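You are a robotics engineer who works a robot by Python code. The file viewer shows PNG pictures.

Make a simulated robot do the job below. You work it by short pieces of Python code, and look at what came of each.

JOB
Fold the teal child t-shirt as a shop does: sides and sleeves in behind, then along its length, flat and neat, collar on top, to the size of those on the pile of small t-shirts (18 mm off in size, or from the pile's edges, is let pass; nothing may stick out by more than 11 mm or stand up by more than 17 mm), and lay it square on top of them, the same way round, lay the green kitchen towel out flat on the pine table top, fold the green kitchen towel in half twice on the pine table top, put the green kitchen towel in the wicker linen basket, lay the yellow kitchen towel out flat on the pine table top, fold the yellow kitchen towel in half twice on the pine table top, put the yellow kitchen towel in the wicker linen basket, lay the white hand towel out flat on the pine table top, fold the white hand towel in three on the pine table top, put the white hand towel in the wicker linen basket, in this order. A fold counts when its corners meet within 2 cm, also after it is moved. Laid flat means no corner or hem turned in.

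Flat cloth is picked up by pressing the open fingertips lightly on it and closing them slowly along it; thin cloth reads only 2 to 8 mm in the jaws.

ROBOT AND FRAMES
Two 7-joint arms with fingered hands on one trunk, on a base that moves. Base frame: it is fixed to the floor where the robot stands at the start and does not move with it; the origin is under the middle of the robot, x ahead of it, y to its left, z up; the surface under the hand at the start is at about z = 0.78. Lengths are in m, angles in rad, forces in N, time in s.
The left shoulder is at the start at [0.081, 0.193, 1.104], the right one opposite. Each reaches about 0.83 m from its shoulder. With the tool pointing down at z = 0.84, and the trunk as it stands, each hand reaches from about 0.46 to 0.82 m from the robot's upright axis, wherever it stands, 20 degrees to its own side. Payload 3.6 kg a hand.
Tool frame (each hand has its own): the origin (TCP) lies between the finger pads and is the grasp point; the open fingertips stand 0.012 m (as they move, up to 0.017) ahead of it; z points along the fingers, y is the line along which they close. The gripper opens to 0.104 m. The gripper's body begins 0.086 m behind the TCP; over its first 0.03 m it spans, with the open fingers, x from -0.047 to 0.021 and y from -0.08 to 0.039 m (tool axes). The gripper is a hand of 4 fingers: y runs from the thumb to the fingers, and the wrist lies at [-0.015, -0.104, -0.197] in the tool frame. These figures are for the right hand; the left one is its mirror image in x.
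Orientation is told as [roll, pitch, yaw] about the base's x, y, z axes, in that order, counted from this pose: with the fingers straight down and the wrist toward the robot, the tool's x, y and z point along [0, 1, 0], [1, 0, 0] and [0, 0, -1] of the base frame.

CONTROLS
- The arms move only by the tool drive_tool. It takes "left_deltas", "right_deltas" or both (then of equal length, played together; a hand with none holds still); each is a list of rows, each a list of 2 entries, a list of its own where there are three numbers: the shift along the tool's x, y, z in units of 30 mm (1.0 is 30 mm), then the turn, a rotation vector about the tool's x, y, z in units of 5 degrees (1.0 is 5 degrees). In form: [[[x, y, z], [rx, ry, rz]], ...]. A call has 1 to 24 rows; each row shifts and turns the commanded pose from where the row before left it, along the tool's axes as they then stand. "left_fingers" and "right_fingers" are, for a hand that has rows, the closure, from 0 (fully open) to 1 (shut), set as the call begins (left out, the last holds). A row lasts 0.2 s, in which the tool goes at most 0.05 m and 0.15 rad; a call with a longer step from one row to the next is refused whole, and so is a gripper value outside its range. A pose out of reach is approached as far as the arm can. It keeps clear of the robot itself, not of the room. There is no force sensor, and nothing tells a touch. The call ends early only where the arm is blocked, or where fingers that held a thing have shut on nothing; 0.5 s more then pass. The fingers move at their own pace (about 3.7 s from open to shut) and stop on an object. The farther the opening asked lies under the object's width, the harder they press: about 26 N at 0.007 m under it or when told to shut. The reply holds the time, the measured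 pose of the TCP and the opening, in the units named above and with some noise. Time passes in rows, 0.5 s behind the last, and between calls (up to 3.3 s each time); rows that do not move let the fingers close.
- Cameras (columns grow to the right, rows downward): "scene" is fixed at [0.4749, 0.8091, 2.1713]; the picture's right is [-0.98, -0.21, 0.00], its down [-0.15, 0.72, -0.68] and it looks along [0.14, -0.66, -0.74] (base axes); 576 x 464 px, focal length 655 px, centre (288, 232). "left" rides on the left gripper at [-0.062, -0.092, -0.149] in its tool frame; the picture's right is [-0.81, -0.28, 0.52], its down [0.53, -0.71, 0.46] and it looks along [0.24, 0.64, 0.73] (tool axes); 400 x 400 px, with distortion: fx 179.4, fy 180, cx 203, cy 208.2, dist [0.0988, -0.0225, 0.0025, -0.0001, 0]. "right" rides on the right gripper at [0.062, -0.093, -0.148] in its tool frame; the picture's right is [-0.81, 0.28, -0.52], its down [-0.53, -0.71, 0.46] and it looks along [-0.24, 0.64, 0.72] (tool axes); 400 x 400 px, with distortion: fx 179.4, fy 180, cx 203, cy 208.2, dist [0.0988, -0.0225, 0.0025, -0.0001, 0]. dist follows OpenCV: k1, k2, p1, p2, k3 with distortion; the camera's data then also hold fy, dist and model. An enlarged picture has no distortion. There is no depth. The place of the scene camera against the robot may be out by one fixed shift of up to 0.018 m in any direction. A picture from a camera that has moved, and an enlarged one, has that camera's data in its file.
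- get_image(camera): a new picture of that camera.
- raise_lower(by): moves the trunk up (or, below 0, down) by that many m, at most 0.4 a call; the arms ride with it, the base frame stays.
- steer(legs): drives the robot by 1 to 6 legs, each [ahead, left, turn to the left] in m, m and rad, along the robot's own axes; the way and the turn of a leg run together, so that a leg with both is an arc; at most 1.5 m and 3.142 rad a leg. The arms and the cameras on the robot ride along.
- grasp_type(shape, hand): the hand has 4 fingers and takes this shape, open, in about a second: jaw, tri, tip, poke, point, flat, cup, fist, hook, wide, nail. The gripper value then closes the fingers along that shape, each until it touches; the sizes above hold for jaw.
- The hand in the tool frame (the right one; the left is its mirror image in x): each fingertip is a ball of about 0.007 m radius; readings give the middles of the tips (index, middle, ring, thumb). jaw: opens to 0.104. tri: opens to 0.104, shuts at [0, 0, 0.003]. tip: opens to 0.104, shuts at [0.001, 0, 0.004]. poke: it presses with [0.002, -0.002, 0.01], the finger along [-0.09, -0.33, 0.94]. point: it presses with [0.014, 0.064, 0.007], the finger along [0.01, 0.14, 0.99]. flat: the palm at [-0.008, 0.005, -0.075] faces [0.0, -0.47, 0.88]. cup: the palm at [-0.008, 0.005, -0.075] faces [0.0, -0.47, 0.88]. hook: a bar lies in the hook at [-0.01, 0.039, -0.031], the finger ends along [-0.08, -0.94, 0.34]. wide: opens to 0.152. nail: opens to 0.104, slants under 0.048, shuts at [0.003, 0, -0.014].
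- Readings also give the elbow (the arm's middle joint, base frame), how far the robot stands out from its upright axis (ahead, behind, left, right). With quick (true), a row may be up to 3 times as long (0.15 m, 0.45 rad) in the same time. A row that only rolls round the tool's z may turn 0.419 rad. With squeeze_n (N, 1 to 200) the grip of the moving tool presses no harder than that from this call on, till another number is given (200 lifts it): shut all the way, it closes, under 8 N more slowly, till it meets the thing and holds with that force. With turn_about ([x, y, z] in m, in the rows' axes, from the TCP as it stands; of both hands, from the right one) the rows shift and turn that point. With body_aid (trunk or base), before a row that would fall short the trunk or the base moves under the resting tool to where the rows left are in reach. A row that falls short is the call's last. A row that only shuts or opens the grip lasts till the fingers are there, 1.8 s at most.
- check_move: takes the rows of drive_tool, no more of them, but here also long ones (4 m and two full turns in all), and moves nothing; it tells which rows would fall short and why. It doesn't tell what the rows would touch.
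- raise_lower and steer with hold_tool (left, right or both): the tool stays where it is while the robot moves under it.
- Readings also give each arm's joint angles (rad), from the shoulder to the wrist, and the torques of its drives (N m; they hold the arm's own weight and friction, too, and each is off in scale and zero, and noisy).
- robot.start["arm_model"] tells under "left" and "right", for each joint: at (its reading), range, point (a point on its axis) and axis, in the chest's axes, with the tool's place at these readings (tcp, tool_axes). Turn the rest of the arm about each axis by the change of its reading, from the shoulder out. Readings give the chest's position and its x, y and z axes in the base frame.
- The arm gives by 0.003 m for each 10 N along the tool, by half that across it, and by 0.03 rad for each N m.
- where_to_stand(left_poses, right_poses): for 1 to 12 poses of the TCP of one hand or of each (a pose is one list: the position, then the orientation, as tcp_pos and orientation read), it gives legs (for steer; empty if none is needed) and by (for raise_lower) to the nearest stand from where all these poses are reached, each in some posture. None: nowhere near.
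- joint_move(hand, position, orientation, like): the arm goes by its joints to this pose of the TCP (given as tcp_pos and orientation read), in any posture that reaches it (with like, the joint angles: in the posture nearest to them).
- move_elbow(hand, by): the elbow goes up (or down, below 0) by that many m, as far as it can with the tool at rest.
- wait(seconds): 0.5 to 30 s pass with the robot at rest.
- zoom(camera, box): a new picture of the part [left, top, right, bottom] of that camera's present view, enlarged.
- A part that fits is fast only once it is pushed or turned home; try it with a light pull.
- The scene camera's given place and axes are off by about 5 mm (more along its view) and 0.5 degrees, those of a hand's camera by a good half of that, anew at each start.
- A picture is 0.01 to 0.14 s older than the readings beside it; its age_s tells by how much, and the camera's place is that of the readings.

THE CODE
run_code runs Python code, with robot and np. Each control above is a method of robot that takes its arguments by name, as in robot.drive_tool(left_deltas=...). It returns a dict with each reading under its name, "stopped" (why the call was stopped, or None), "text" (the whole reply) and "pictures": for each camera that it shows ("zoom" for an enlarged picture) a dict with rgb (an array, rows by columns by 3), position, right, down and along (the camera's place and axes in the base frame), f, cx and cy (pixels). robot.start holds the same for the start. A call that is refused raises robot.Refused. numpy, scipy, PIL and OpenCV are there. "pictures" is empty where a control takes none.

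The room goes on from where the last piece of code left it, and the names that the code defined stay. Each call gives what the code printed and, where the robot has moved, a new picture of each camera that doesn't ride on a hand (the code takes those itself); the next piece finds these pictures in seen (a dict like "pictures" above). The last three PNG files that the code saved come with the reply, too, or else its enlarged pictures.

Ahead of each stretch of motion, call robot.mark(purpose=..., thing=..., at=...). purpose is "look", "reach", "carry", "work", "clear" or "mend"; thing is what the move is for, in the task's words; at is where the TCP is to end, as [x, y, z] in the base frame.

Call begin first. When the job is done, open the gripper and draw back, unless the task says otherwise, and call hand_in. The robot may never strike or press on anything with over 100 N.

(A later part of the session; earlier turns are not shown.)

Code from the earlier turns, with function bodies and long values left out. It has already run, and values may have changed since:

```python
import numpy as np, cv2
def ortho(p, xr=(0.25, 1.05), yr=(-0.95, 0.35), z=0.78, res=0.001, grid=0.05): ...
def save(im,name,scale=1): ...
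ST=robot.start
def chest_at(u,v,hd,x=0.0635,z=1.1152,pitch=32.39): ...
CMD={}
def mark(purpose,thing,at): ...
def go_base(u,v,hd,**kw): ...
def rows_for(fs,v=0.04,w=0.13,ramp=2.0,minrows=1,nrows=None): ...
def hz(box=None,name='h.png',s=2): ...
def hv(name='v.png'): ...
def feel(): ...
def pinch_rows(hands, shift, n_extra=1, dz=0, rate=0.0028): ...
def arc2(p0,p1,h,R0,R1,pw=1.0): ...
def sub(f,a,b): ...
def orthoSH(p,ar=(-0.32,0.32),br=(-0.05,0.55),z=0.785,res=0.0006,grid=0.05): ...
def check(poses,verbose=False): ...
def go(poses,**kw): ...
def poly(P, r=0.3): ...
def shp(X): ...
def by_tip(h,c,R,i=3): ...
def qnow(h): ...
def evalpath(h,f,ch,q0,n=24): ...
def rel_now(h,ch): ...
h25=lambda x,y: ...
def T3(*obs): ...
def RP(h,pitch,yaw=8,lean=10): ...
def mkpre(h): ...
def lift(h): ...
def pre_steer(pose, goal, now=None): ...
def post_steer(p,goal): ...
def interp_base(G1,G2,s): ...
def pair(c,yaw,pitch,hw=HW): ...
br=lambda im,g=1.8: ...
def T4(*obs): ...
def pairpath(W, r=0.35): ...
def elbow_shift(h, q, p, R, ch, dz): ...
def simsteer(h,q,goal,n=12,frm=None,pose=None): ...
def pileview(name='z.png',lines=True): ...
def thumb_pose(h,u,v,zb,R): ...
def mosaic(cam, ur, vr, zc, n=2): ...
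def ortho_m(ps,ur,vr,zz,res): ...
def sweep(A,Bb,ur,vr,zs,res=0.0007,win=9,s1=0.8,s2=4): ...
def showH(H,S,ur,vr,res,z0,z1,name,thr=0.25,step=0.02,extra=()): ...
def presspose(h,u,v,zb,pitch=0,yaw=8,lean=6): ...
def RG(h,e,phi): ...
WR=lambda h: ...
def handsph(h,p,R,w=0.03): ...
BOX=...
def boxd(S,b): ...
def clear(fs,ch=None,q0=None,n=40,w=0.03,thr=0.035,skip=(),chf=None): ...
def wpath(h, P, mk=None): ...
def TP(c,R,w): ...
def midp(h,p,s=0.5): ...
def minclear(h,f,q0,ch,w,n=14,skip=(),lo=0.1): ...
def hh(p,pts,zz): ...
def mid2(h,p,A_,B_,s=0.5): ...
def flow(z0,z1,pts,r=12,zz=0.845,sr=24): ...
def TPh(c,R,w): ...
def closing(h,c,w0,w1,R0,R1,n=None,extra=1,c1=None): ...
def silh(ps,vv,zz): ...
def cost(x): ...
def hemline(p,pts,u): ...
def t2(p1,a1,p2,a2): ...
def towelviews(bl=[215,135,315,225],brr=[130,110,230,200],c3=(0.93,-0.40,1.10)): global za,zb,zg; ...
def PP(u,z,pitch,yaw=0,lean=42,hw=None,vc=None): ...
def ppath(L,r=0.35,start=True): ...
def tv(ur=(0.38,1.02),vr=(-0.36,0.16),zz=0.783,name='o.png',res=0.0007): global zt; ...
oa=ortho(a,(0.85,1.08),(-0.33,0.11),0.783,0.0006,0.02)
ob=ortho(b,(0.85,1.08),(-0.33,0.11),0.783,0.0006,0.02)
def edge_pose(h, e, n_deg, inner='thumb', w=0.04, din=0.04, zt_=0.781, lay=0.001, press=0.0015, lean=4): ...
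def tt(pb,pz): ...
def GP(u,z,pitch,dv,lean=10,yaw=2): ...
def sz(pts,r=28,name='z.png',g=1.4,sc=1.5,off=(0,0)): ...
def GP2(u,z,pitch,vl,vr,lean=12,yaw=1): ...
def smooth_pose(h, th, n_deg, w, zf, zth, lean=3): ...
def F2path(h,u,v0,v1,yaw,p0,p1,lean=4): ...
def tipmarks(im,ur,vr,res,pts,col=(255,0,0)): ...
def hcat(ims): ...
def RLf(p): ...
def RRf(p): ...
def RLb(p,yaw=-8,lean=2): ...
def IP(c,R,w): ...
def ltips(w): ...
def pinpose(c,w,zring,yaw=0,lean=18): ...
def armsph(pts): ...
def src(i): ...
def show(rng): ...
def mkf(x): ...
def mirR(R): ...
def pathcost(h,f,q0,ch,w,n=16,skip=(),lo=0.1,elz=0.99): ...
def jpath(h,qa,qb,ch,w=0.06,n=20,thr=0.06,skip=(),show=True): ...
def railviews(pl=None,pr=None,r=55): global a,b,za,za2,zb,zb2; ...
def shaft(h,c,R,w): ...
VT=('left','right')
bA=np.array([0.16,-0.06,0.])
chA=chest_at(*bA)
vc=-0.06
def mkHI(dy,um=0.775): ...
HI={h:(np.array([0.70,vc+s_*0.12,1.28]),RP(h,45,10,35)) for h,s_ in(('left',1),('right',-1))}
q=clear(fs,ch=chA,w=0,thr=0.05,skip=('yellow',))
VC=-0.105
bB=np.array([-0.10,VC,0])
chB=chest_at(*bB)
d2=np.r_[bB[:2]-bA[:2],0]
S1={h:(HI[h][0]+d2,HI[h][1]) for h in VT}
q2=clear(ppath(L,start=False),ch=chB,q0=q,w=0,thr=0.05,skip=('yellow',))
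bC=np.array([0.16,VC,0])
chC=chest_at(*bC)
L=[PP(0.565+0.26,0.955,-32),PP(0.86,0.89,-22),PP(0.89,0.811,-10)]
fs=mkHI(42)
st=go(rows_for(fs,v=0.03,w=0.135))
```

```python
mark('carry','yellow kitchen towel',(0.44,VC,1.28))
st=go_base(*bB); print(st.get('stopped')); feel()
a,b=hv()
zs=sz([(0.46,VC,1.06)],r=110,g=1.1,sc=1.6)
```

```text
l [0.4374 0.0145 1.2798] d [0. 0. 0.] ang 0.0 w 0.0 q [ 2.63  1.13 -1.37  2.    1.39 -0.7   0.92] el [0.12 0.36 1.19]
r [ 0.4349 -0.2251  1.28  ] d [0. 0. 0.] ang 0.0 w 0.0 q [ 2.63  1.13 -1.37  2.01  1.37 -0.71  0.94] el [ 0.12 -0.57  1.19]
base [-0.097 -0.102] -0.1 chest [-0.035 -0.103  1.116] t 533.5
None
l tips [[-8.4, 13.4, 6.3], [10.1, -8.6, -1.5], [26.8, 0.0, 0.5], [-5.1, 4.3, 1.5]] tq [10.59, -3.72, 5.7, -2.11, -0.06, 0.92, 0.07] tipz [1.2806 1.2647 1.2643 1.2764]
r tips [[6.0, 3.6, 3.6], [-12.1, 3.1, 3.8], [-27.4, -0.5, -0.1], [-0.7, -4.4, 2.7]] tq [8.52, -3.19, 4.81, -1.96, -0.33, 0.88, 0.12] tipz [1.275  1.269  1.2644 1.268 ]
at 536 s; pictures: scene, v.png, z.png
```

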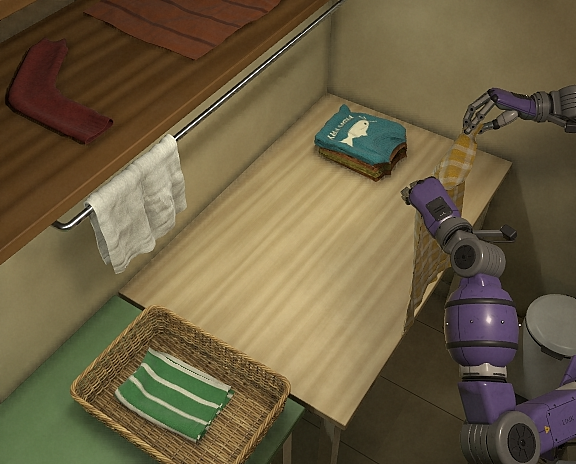

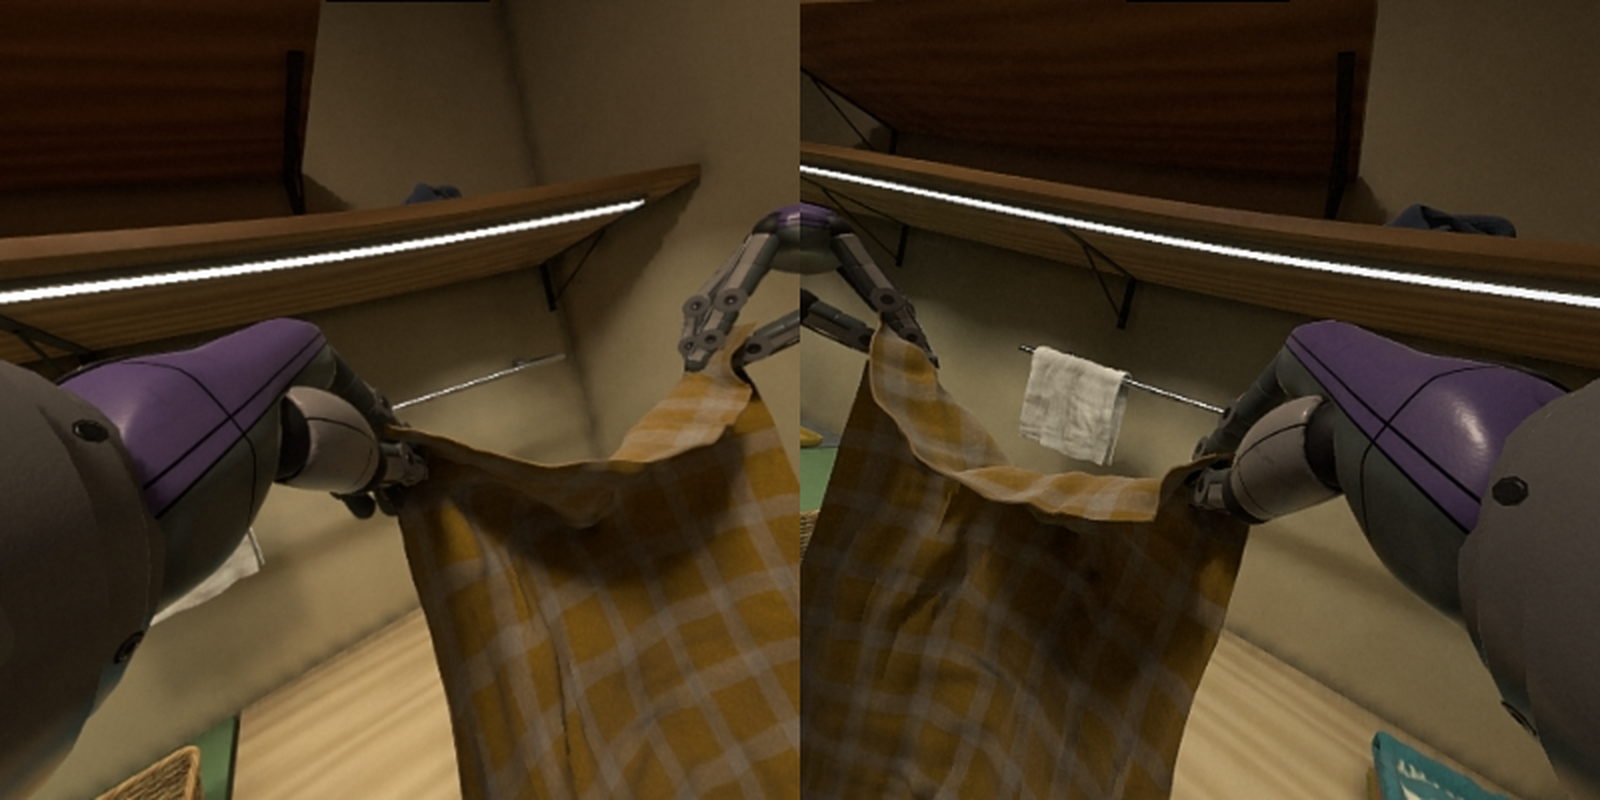

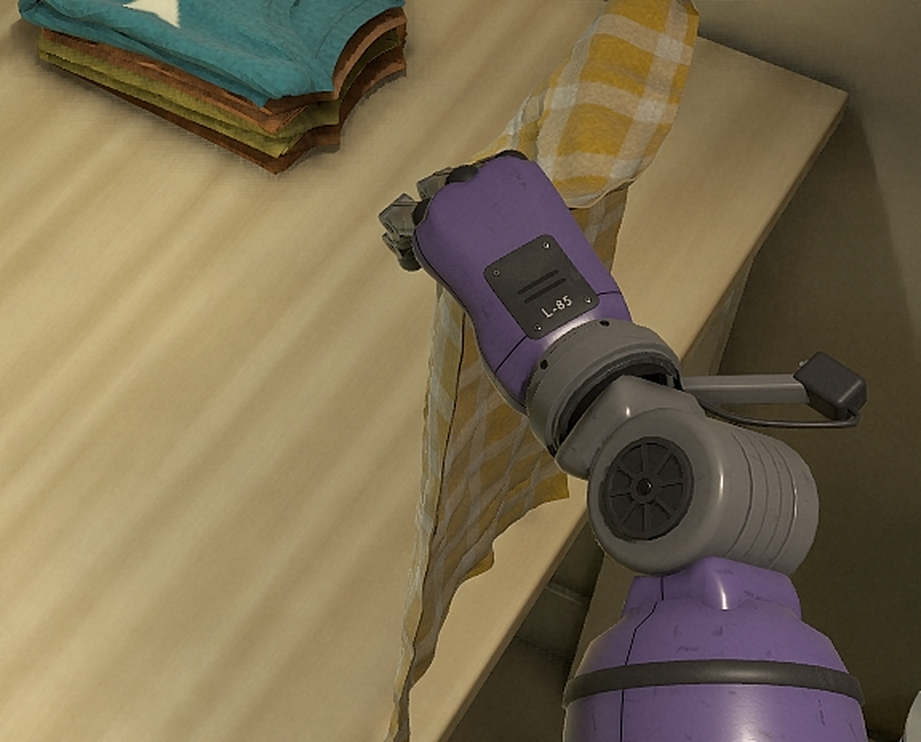

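```python
BOX.pop('yellow',None)
HWt=0.126
fs=ppath([PP(0.378,1.27,25),PP(0.378,1.13,8),PP(0.535,0.925,-30)],0.35)
q=clear(fs,w=0,thr=0.05)
mark('work','yellow kitchen towel',(0.87,VC,0.811))
st=go(rows_for(fs,v=0.026,w=0.12)); feel()
a,b=hv()
zs=sz([(0.5,VC,0.85)],r=85,g=1.1,sc=1.6)
```

```text
left err 0.0 margin 0.27 (0.28, 1) q [ 2.14  0.7  -1.61  1.15  2.03 -1.09  0.76] el [0.24 0.27 1.1 ] | 
right err 0.0 margin 0.27 (0.28, 1) q [ 2.14  0.68 -1.61  1.13  2.04 -1.1   0.74] el [ 0.24 -0.47  1.1 ] | 
  arms apart 0.209@0.00 #0 #0
l [0.5351 0.0212 0.9263] d [0.1 0.2 1.3] ang 0.3 w 0.0 q [ 2.11  0.7  -1.55  1.15  1.98 -1.11  0.78] el [0.24 0.27 1.1 ]
r [ 0.5345 -0.2315  0.9257] d [-0.5 -0.5  0.7] ang 0.4 w 0.0 q [ 2.11  0.68 -1.55  1.14  1.99 -1.11  0.76] el [ 0.24 -0.47  1.1 ]
base [-0.098 -0.102] -0.1 chest [-0.036 -0.103  1.115] t 542.7
l tips [[-9.2, 14.2, 6.5], [10.6, -9.4, -1.5], [26.8, 0.0, 0.5], [-6.0, 6.0, 1.6]] tq [17.28, -0.17, 6.19, 0.21, 0.68, 0.4, 0.02] tipz [0.9134 0.9188 0.9034 0.9188]
r tips [[6.7, 4.4, 4.6], [-12.1, 3.1, 3.8], [-27.4, -0.5, -0.1], [-0.5, -2.4, 3.5]] tq [14.46, -0.41, 5.0, 0.85, 0.38, 0.48, 0.06] tipz [0.9174 0.9077 0.9031 0.9173]
at 543 s; pictures: scene, v.png, z.png
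```

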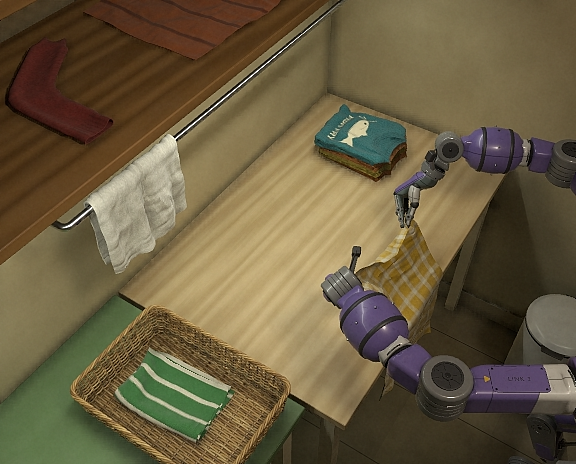

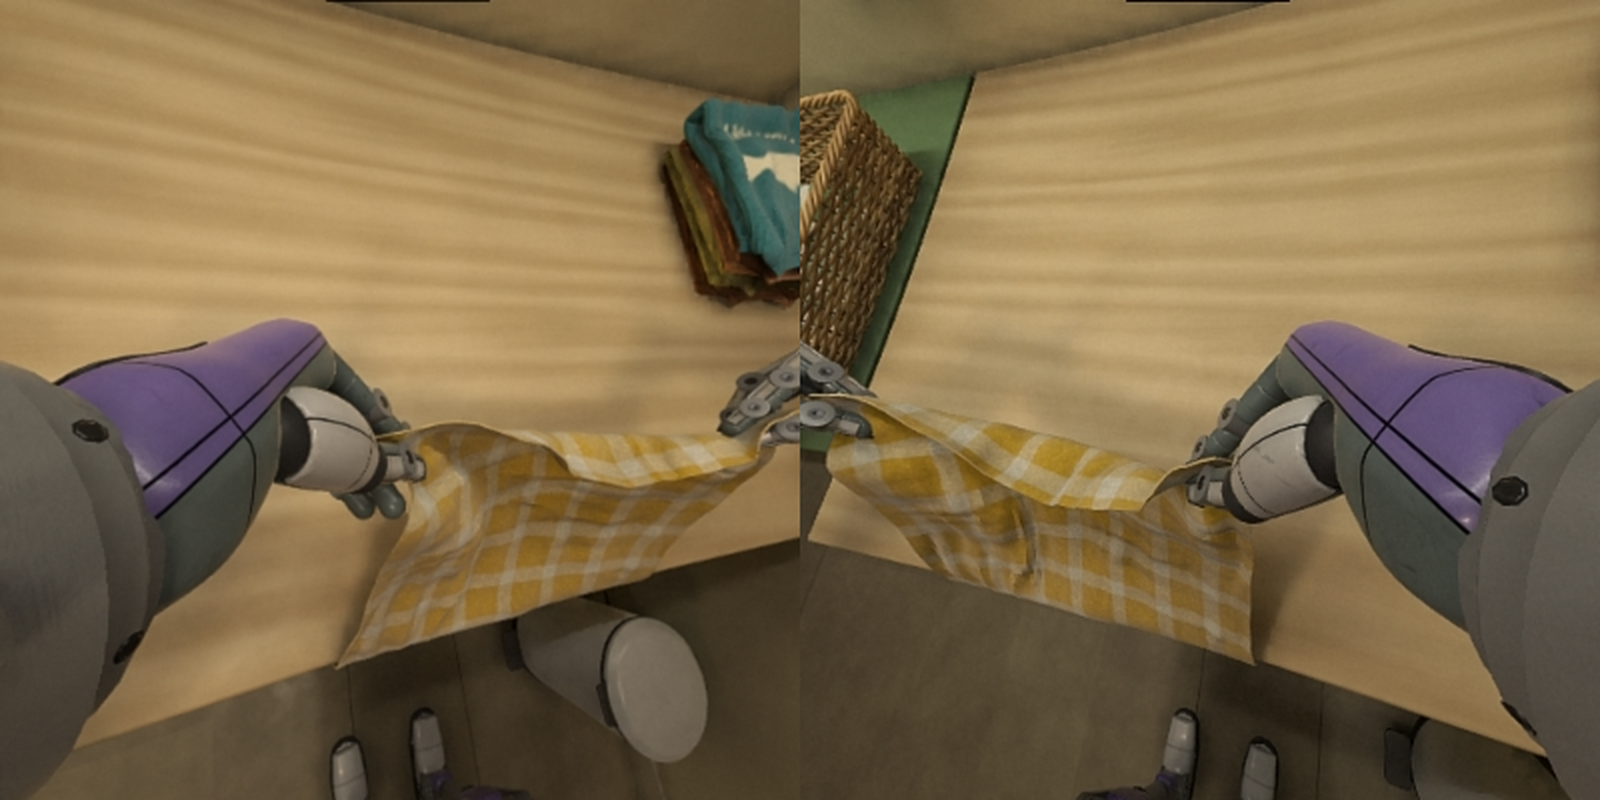

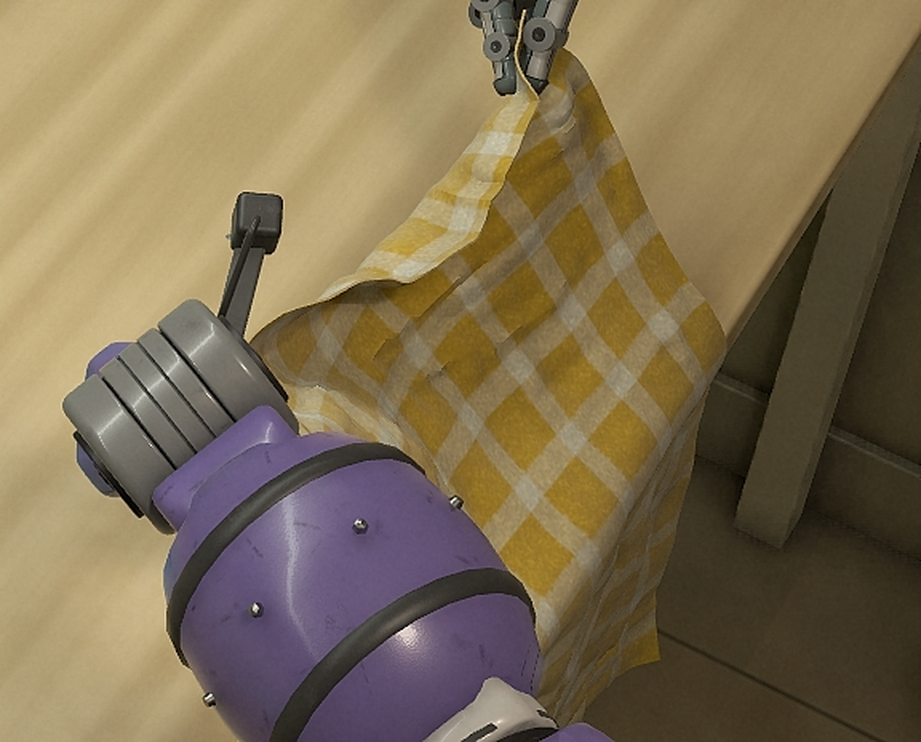

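```python
HWt=0.131
fs=ppath([PP(0.545,0.912,-36,lean=54)])
q=clear(fs,w=0,thr=0.05)
st=go(rows_for(fs,v=0.02,w=0.08)); feel()
a,b=hv()
zs=sz([(0.5,VC,0.88)],r=70,g=1.1,sc=1.6)
```

```text
left err 0.0 margin 0.73 (1.0, 4) q [ 2.01  0.69 -1.48  1.03  2.13 -1.1   0.76] el [0.24 0.26 1.07] | 
right err 0.0 margin 0.7 (1.0, 4) q [ 2.01  0.67 -1.49  1.    2.14 -1.12  0.74] el [ 0.24 -0.47  1.07] | 
  arms apart 0.224@0.00 #0 #0
l [0.5449 0.0268 0.9128] d [-0.1  0.8  0.8] ang 0.1 w 0.0 q [ 2.    0.69 -1.47  1.03  2.12 -1.11  0.76] el [0.24 0.26 1.07]
r [ 0.5441 -0.2364  0.912 ] d [-0.9 -0.4  0. ] ang 0.1 w 0.0 q [ 2.    0.67 -1.48  1.01  2.13 -1.12  0.74] el [ 0.24 -0.47  1.07]
base [-0.098 -0.102] -0.1 chest [-0.036 -0.103  1.115] t 544.6
l tips [[-9.2, 14.2, 6.5], [10.6, -9.4, -1.5], [26.8, 0.0, 0.5], [-6.0, 6.0, 1.6]] tq [17.78, 1.3, 5.86, 0.65, 0.81, 0.36, 0.05] tipz [0.9004 0.9051 0.888  0.9054]
r tips [[6.7, 4.4, 4.6], [-12.1, 3.1, 3.8], [-27.4, -0.5, -0.1], [-0.5, -2.4, 3.5]] tq [14.76, 0.27, 5.0, 1.58, 0.6, 0.3, 0.08] tipz [0.9046 0.8934 0.8874 0.9044]
at 545 s; pictures: scene, v.png, z.png
```

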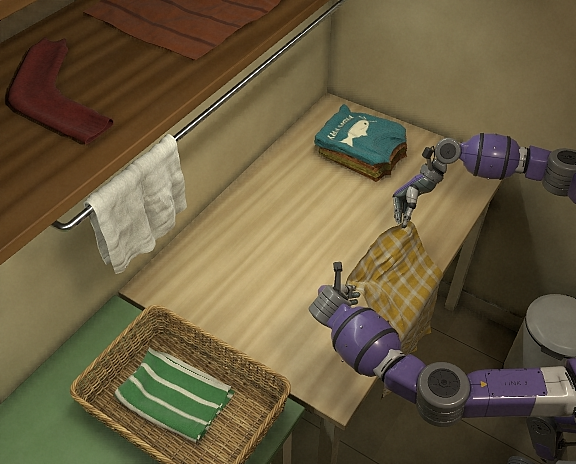

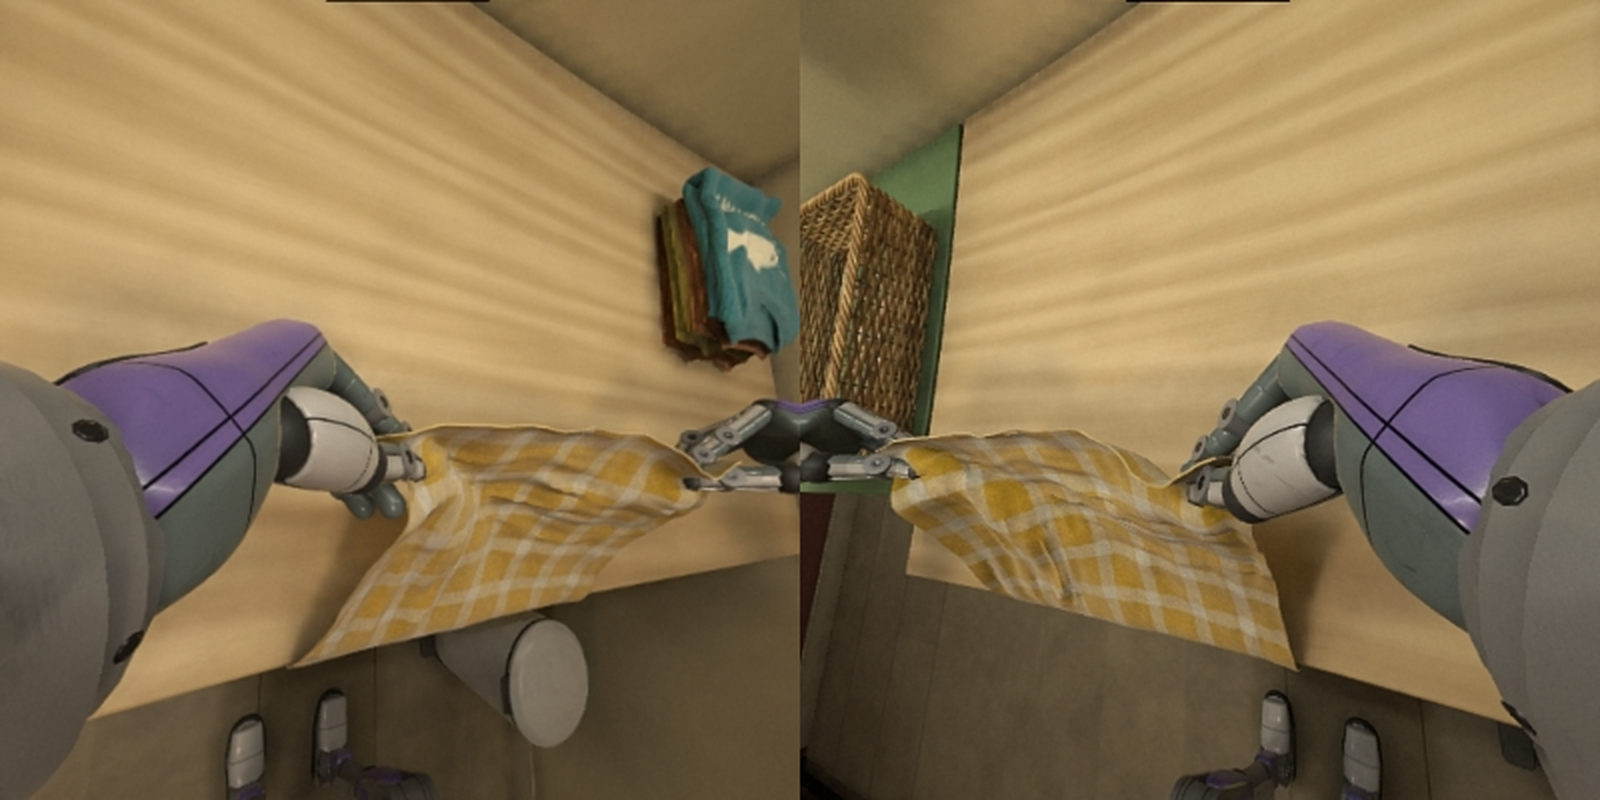

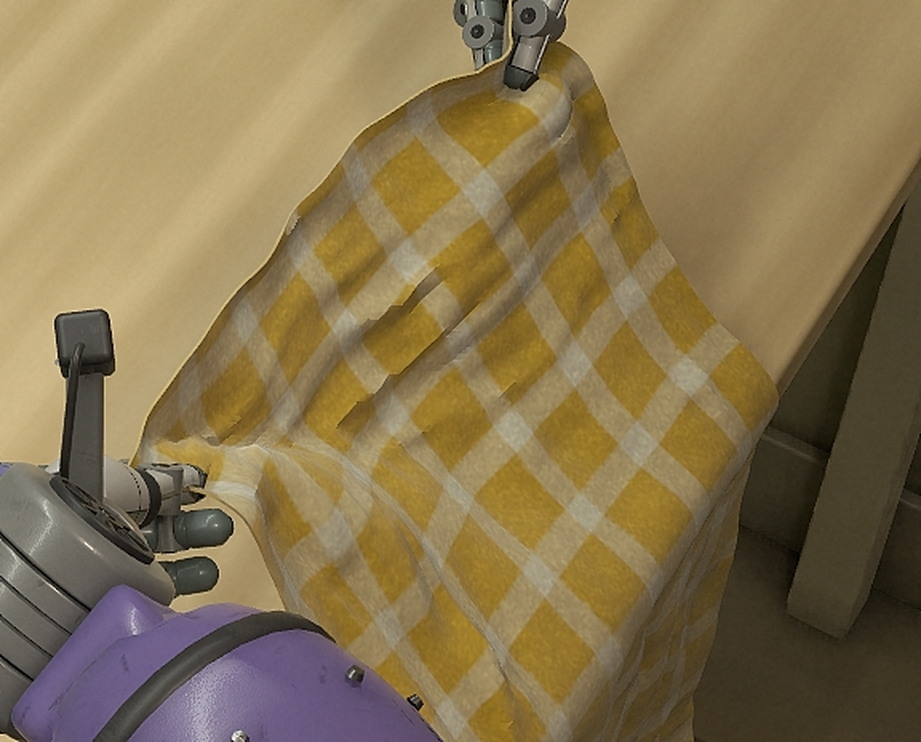

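```python
st=go_base(0.145,VC,0); print(st.get('stopped')); feel()
a,b=hv(); zt=tv(ur=(0.36,0.98),vr=(-0.34,0.14))
```

```text
l [0.7861 0.0267 0.913 ] d [0. 0. 0.] ang 0.0 w 0.0 q [ 2.    0.69 -1.47  1.02  2.12 -1.11  0.76] el [0.48 0.26 1.07]
r [ 0.787  -0.2363  0.9122] d [0. 0. 0.] ang 0.0 w 0.0 q [ 2.    0.67 -1.48  1.01  2.13 -1.12  0.74] el [ 0.48 -0.47  1.07]
base [ 0.144 -0.108] 0.0 chest [ 0.206 -0.107  1.115] t 547.2
None
l tips [[-9.2, 14.2, 6.5], [10.6, -9.4, -1.5], [26.8, 0.0, 0.5], [-6.0, 6.0, 1.6]] tq [17.82, 0.92, 5.72, 0.85, 0.76, 0.41, 0.05] tipz [0.9006 0.9053 0.8882 0.9056]
r tips [[6.7, 4.4, 4.6], [-12.1, 3.1, 3.8], [-27.4, -0.5, -0.1], [-0.5, -2.4, 3.5]] tq [14.98, 0.82, 4.8, 1.59, 0.53, 0.38, 0.08] tipz [0.9048 0.8936 0.8876 0.9046]
at 547 s; pictures: scene, v.png, o.png
```

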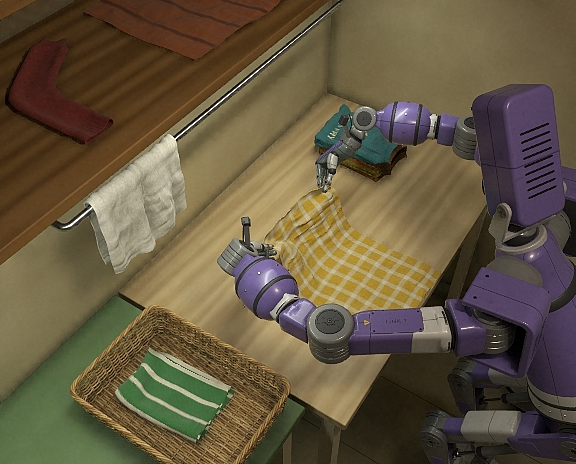

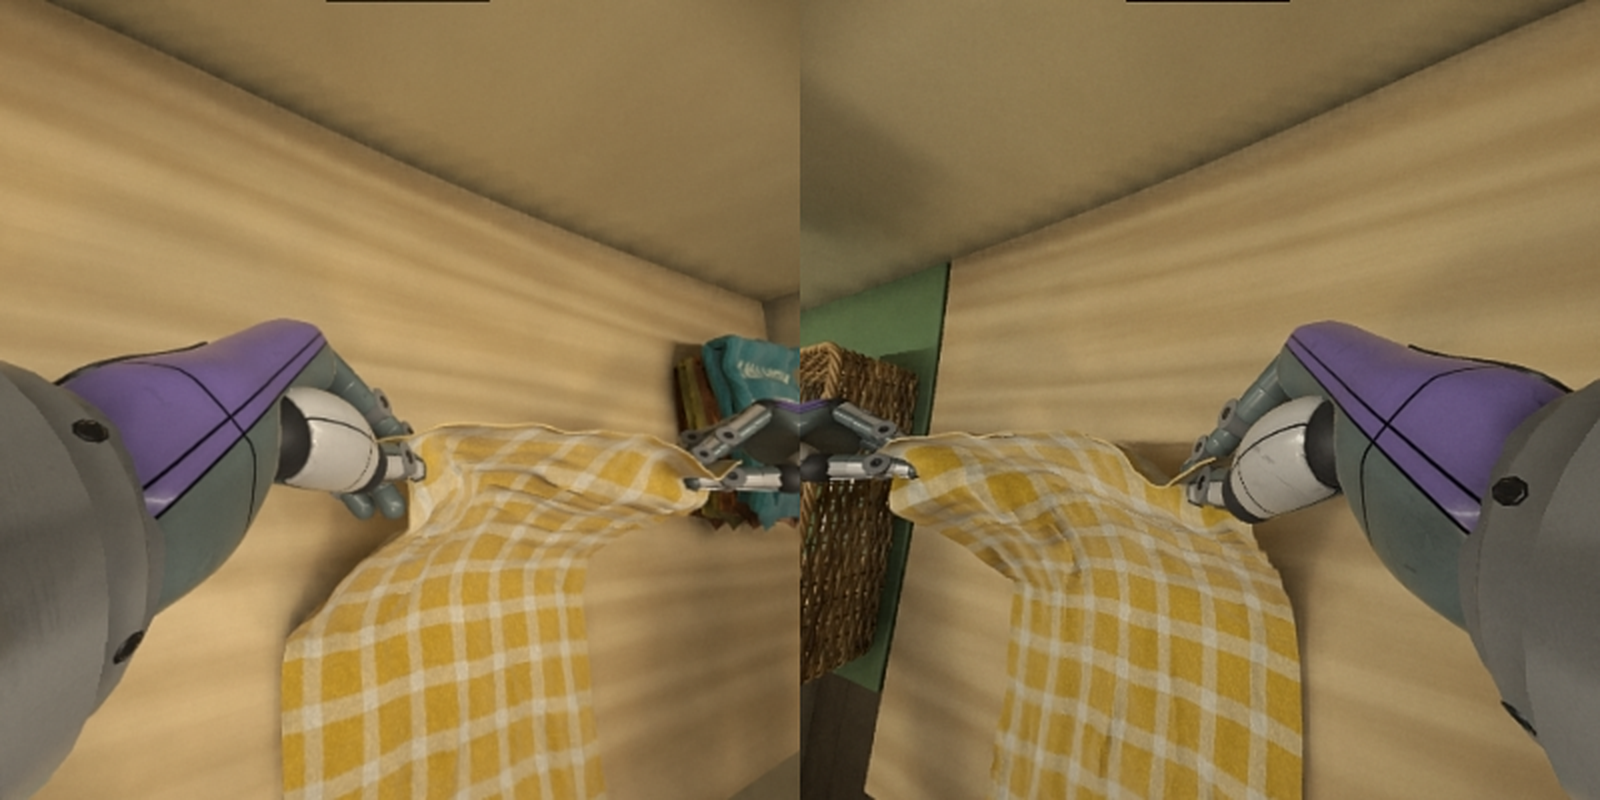

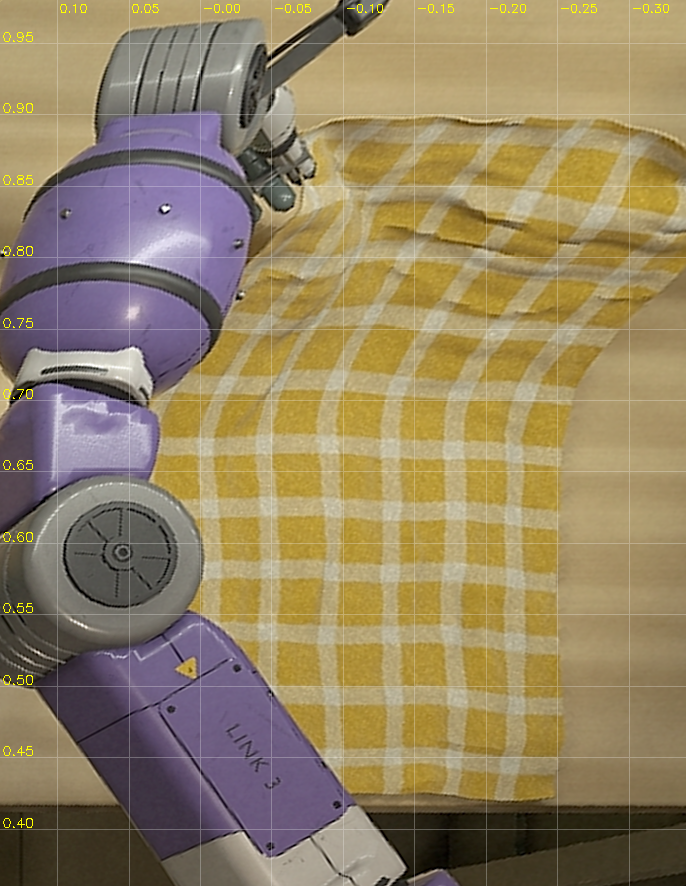

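```python
fs=ppath([PP(0.855,0.845,-20,lean=50),PP(0.880,0.8135,-12,lean=46)],0.4)
q=clear(fs,w=0,thr=0.05)
for h in VT:
    p,R=fs[h](1); print((np.array(ST[h+'_fingertips'])@R.T+p)[:,2].round(4)-0.007)
st=go(rows_for(fs,v=0.016,w=0.08)); feel()
a,b=hv(); zt=tv(ur=(0.38,0.98),vr=(-0.34,0.14))
oa=ortho(a,(0.70,0.96),(-0.30,0.10),0.783,0.0006,0.02); ob=ortho(b,(0.70,0.96),(-0.30,0.10),0.783,0.0006,0.02); save(br(np.vstack([oa,ob]),1.3),'h.png',1.3)
```

```text
left err 0.003 margin -0.15 (1.0, 4) q [ 1.87  0.22 -1.31  0.15  2.16 -0.97 -0.08] el [0.52 0.14 1.03] | table 0.004@1.00#2
right err 0.003 margin -0.11 (1.0, 4) q [ 1.87  0.24 -1.32  0.19  2.16 -0.95 -0.05] el [ 0.52 -0.35  1.03] | table 0.004@1.00#2
  arms apart 0.234@1.00 #0 #0
[0.8056 0.802  0.7873 0.8084]
[0.8072 0.7948 0.7874 0.8043]
left hand would fall short: row 10 (row 10: the arm is stretched; short by 0.005 m and 0.017 rad; the last pose is in reach with the trunk moved by -0.15 m; with body_aid the robot looks for a place from which the rows are in reach)
right hand would fall short: row 11 (row 11: the arm is stretched; short by 0.005 m and 0.017 rad; the last pose is in reach with the trunk moved by -0.15 m; with body_aid the robot looks for a place from which the rows are in reach)
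Traceback (most recent call last):
  File "code302", line 5, in <module>
    st=go(rows_for(fs,v=0.016,w=0.08)); feel()
  File "code28", line 9, in go
    if not check(poses): raise RuntimeError('not in reach')
                         ^^^^^^^^^^^^^^^^^^^^^^^^^^^^^^^^^^
RuntimeError: not in reach
at 547 s; pictures: scene
```

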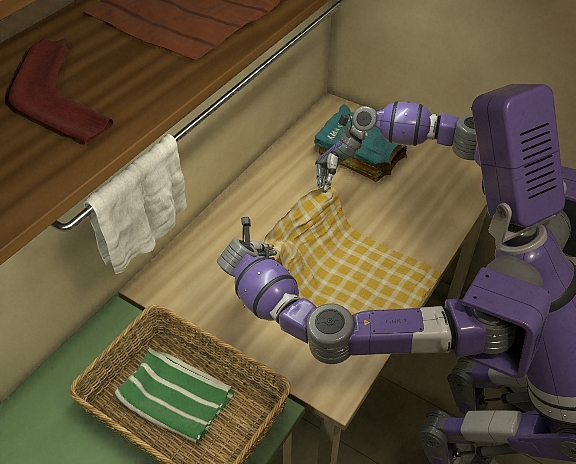

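```python
st=go_base(0.18,-0.107,0); print(st.get('stopped'))
fs=ppath([PP(0.872,0.845,-20,lean=50),PP(0.893,0.8125,-12,lean=46)],0.4)
q=clear(fs,w=0,thr=0.05)
st=go(rows_for(fs,v=0.016,w=0.08)); feel()
a,b=hv(); zt=tv(ur=(0.38,0.98),vr=(-0.34,0.14))
oa=ortho(a,(0.72,0.98),(-0.30,0.10),0.783,0.0006,0.02); ob=ortho(b,(0.72,0.98),(-0.30,0.10),0.783,0.0006,0.02); save(br(np.vstack([oa,ob]),1.3),'h.png',1.3)
```

```text
l [0.824  0.0266 0.9121] d [0. 0. 0.] ang 0.0 w 0.0 q [ 2.    0.69 -1.47  1.02  2.12 -1.11  0.76] el [0.52 0.26 1.07]
r [ 0.8248 -0.2365  0.9113] d [0. 0. 0.] ang 0.0 w 0.0 q [ 2.    0.67 -1.48  1.01  2.13 -1.12  0.74] el [ 0.52 -0.47  1.07]
base [ 0.18  -0.104] 0.1 chest [ 0.244 -0.107  1.115] t 548.4
None
left err 0.0 margin 0.41 (1.0, 4) q [ 1.82  0.5  -1.38  0.71  2.07 -0.8   0.21] el [0.54 0.21 1.02] | table 0.003@1.00#2
right err 0.0 margin 0.42 (1.0, 4) q [ 1.82  0.49 -1.39  0.72  2.07 -0.79  0.22] el [ 0.54 -0.42  1.02] | table 0.003@1.00#2
  arms apart 0.234@1.00 #0 #0
l [0.8918 0.0256 0.8133] d [-1.2 -0.4  0.8] ang 0.3 w 0.0 q [ 1.8   0.49 -1.35  0.72  2.02 -0.81  0.23] el [0.53 0.21 1.02]
r [ 0.8921 -0.2359  0.8132] d [-0.9  0.1  0.7] ang 0.3 w 0.0 q [ 1.81  0.49 -1.35  0.73  2.02 -0.8   0.24] el [ 0.53 -0.42  1.02]
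base [ 0.18  -0.104] 0.1 chest [ 0.243 -0.107  1.115] t 551.0
l tips [[-9.2, 14.2, 6.5], [10.6, -9.4, -1.5], [26.8, 0.0, 0.5], [-5.4, 6.1, 1.3]] tq [19.49, 2.19, 4.15, 1.81, 0.66, 0.57, 0.08] tipz [0.8053 0.8019 0.7872 0.8079]
r tips [[7.1, 4.2, 4.4], [-12.1, 3.1, 3.8], [-27.4, -0.5, -0.1], [-1.2, -2.3, 3.2]] tq [15.85, 1.57, 3.63, 2.64, 0.38, 0.53, 0.11] tipz [0.8073 0.7945 0.7872 0.8037]
at 551 s; pictures: scene, v.png, o.png, h.png
```

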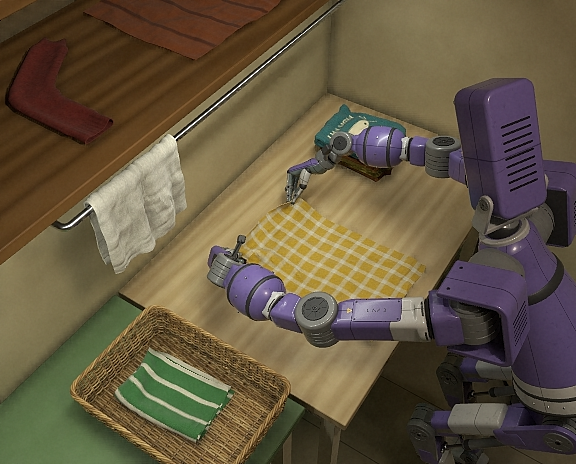

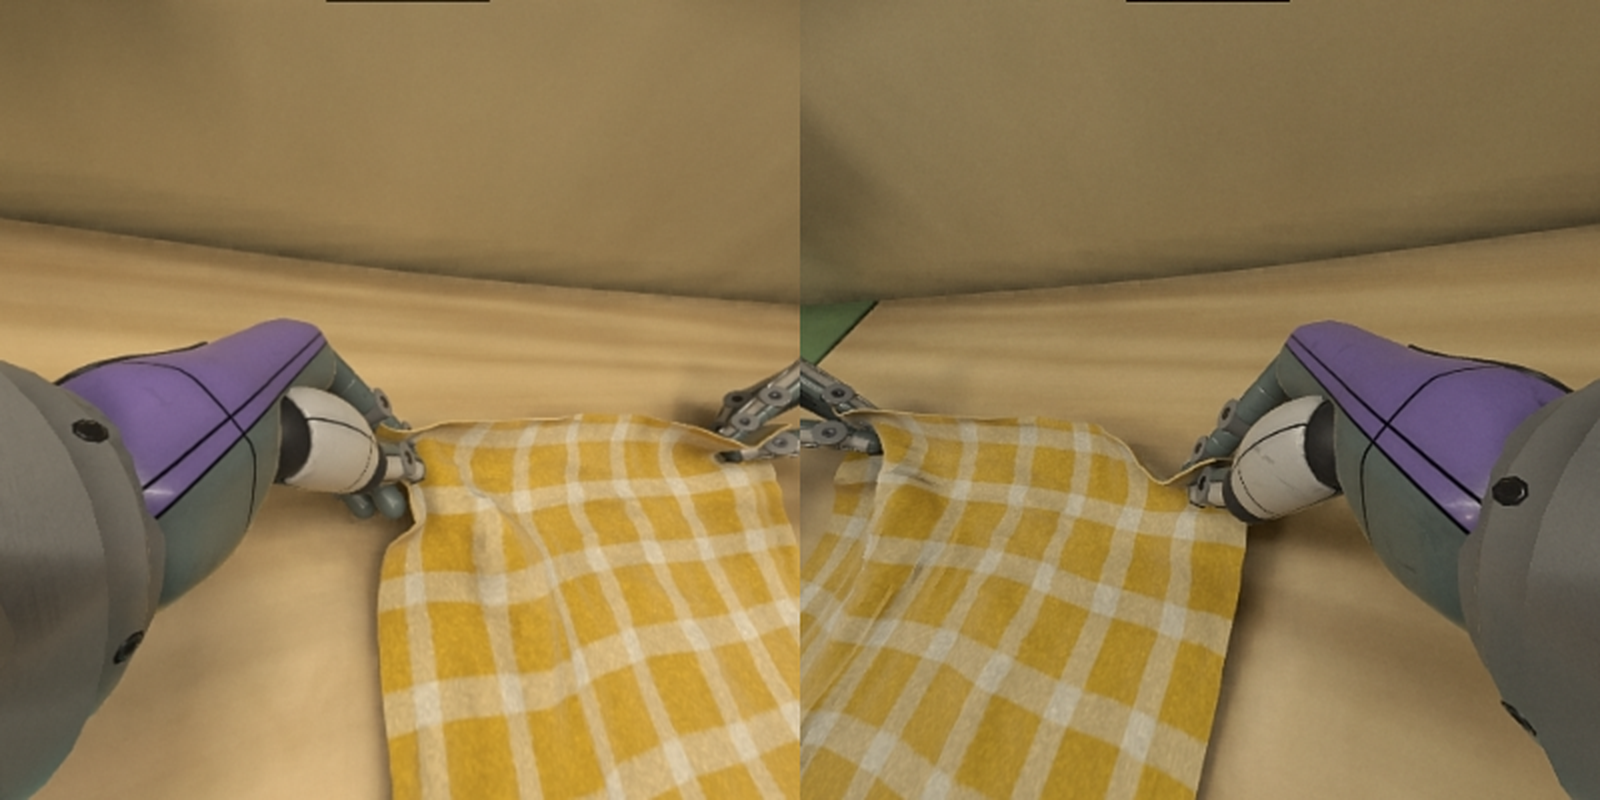

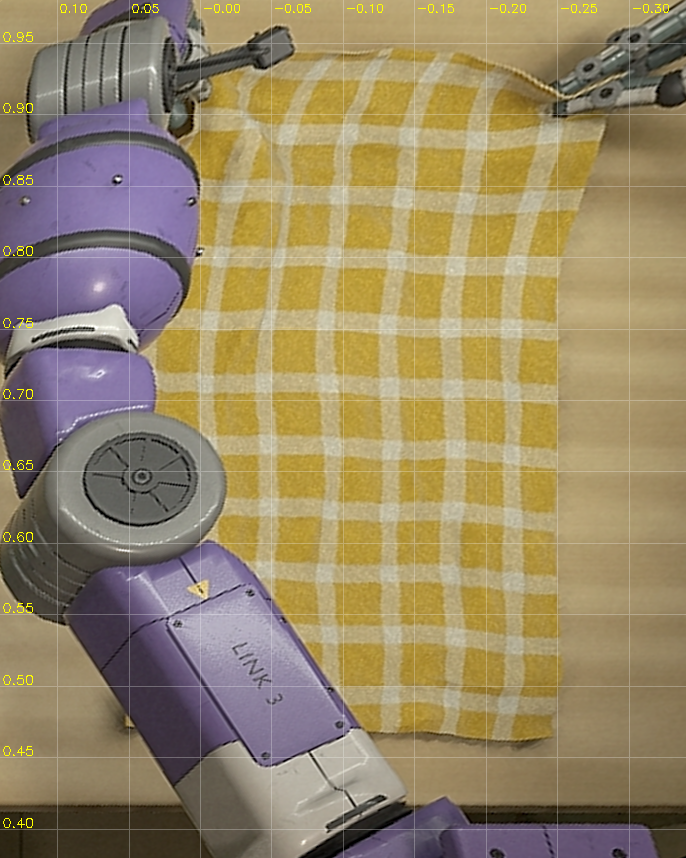

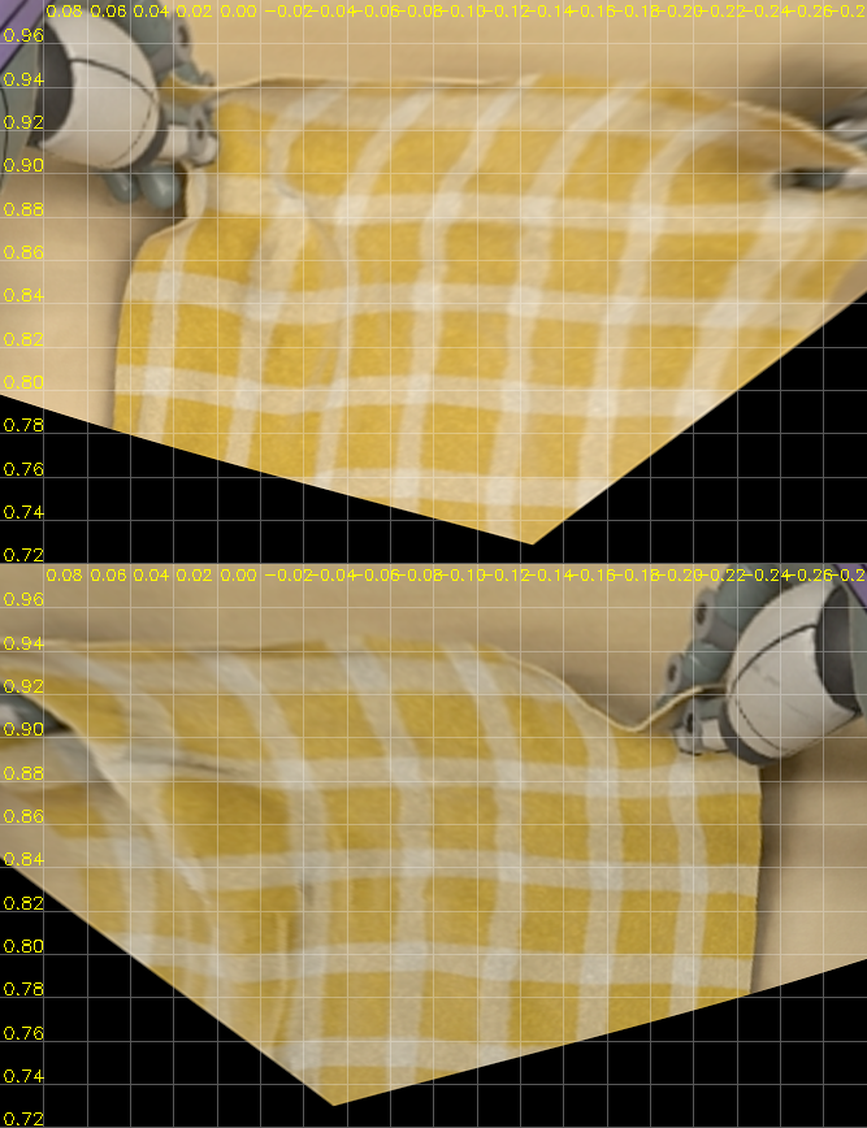

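```python
th={h:CMD[h][0]+CMD[h][1]@np.array([0,-0.0078,0.003]) for h in VT}; print(th)
mark('clear','yellow kitchen towel',(0.92,VC,0.82))
st=go({'left':[(CMD['left'][0]+[0,0.004*i,0],CMD['left'][1]) for i in (1,2)],'right':[(CMD['right'][0]+[0,0.002*i,0],CMD['right'][1]) for i in (1,2)]},quiet=True)
th={h:CMD[h][0]+CMD[h][1]@np.array([0,-0.0078,0.003]) for h in VT}
P={h:closing(h,th[h],0.0,0.046,CMD[h][1],RP(h,12,0,24),n=9,extra=1,c1=th[h]+[0.004,0,-0.008]) for h in VT}
st=go(P,lw=0.046,rw=0.046); feel()
a,b=hz([130,160,310,340]); save(br(np.hstack([a['rgb'],b['rgb']]),1.3),'h.png',2)
zs=sz([(0.92,0.04,0.79),(0.92,-0.24,0.79)],r=26,g=1.1,sc=1.3)
```

```text
{'left': array([0.88493717, 0.02384198, 0.81208328]), 'right': array([ 0.88493717, -0.23384198,  0.81208328])}
l [0.9179 0.0336 0.8139] d [-0.6  0.5  0.7] ang 0.2 w 0.046 q [ 1.97  0.61 -1.76  1.12  1.29 -0.32  0.85] el [0.53 0.24 1.05]
r [ 0.9181 -0.2309  0.8141] d [-0.4  0.2  0.9] ang 0.2 w 0.046 q [ 1.99  0.57 -1.81  1.12  1.21 -0.32  0.98] el [ 0.53 -0.45  1.06]
base [ 0.18  -0.104] 0.1 chest [ 0.243 -0.107  1.114] t 554.9
l tips [[-6.1, 29.8, 4.1], [10.8, 30.3, 4.4], [27.5, 30.5, 0.0], [-0.2, -31.5, 3.1]] tq [17.89, 1.54, 6.1, 0.35, 0.11, 0.87, 0.1] tipz [0.8119 0.8049 0.8022 0.7977]
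r tips [[6.7, 29.4, 4.1], [-11.6, 29.4, 4.4], [-28.1, 30.5, 0.0], [-0.1, -31.0, 3.3]] tq [14.84, -0.02, 5.14, 0.12, -0.01, 0.75, 0.06] tipz [0.8122 0.8046 0.8022 0.7977]
at 555 s; pictures: scene, h.png, z.png
```

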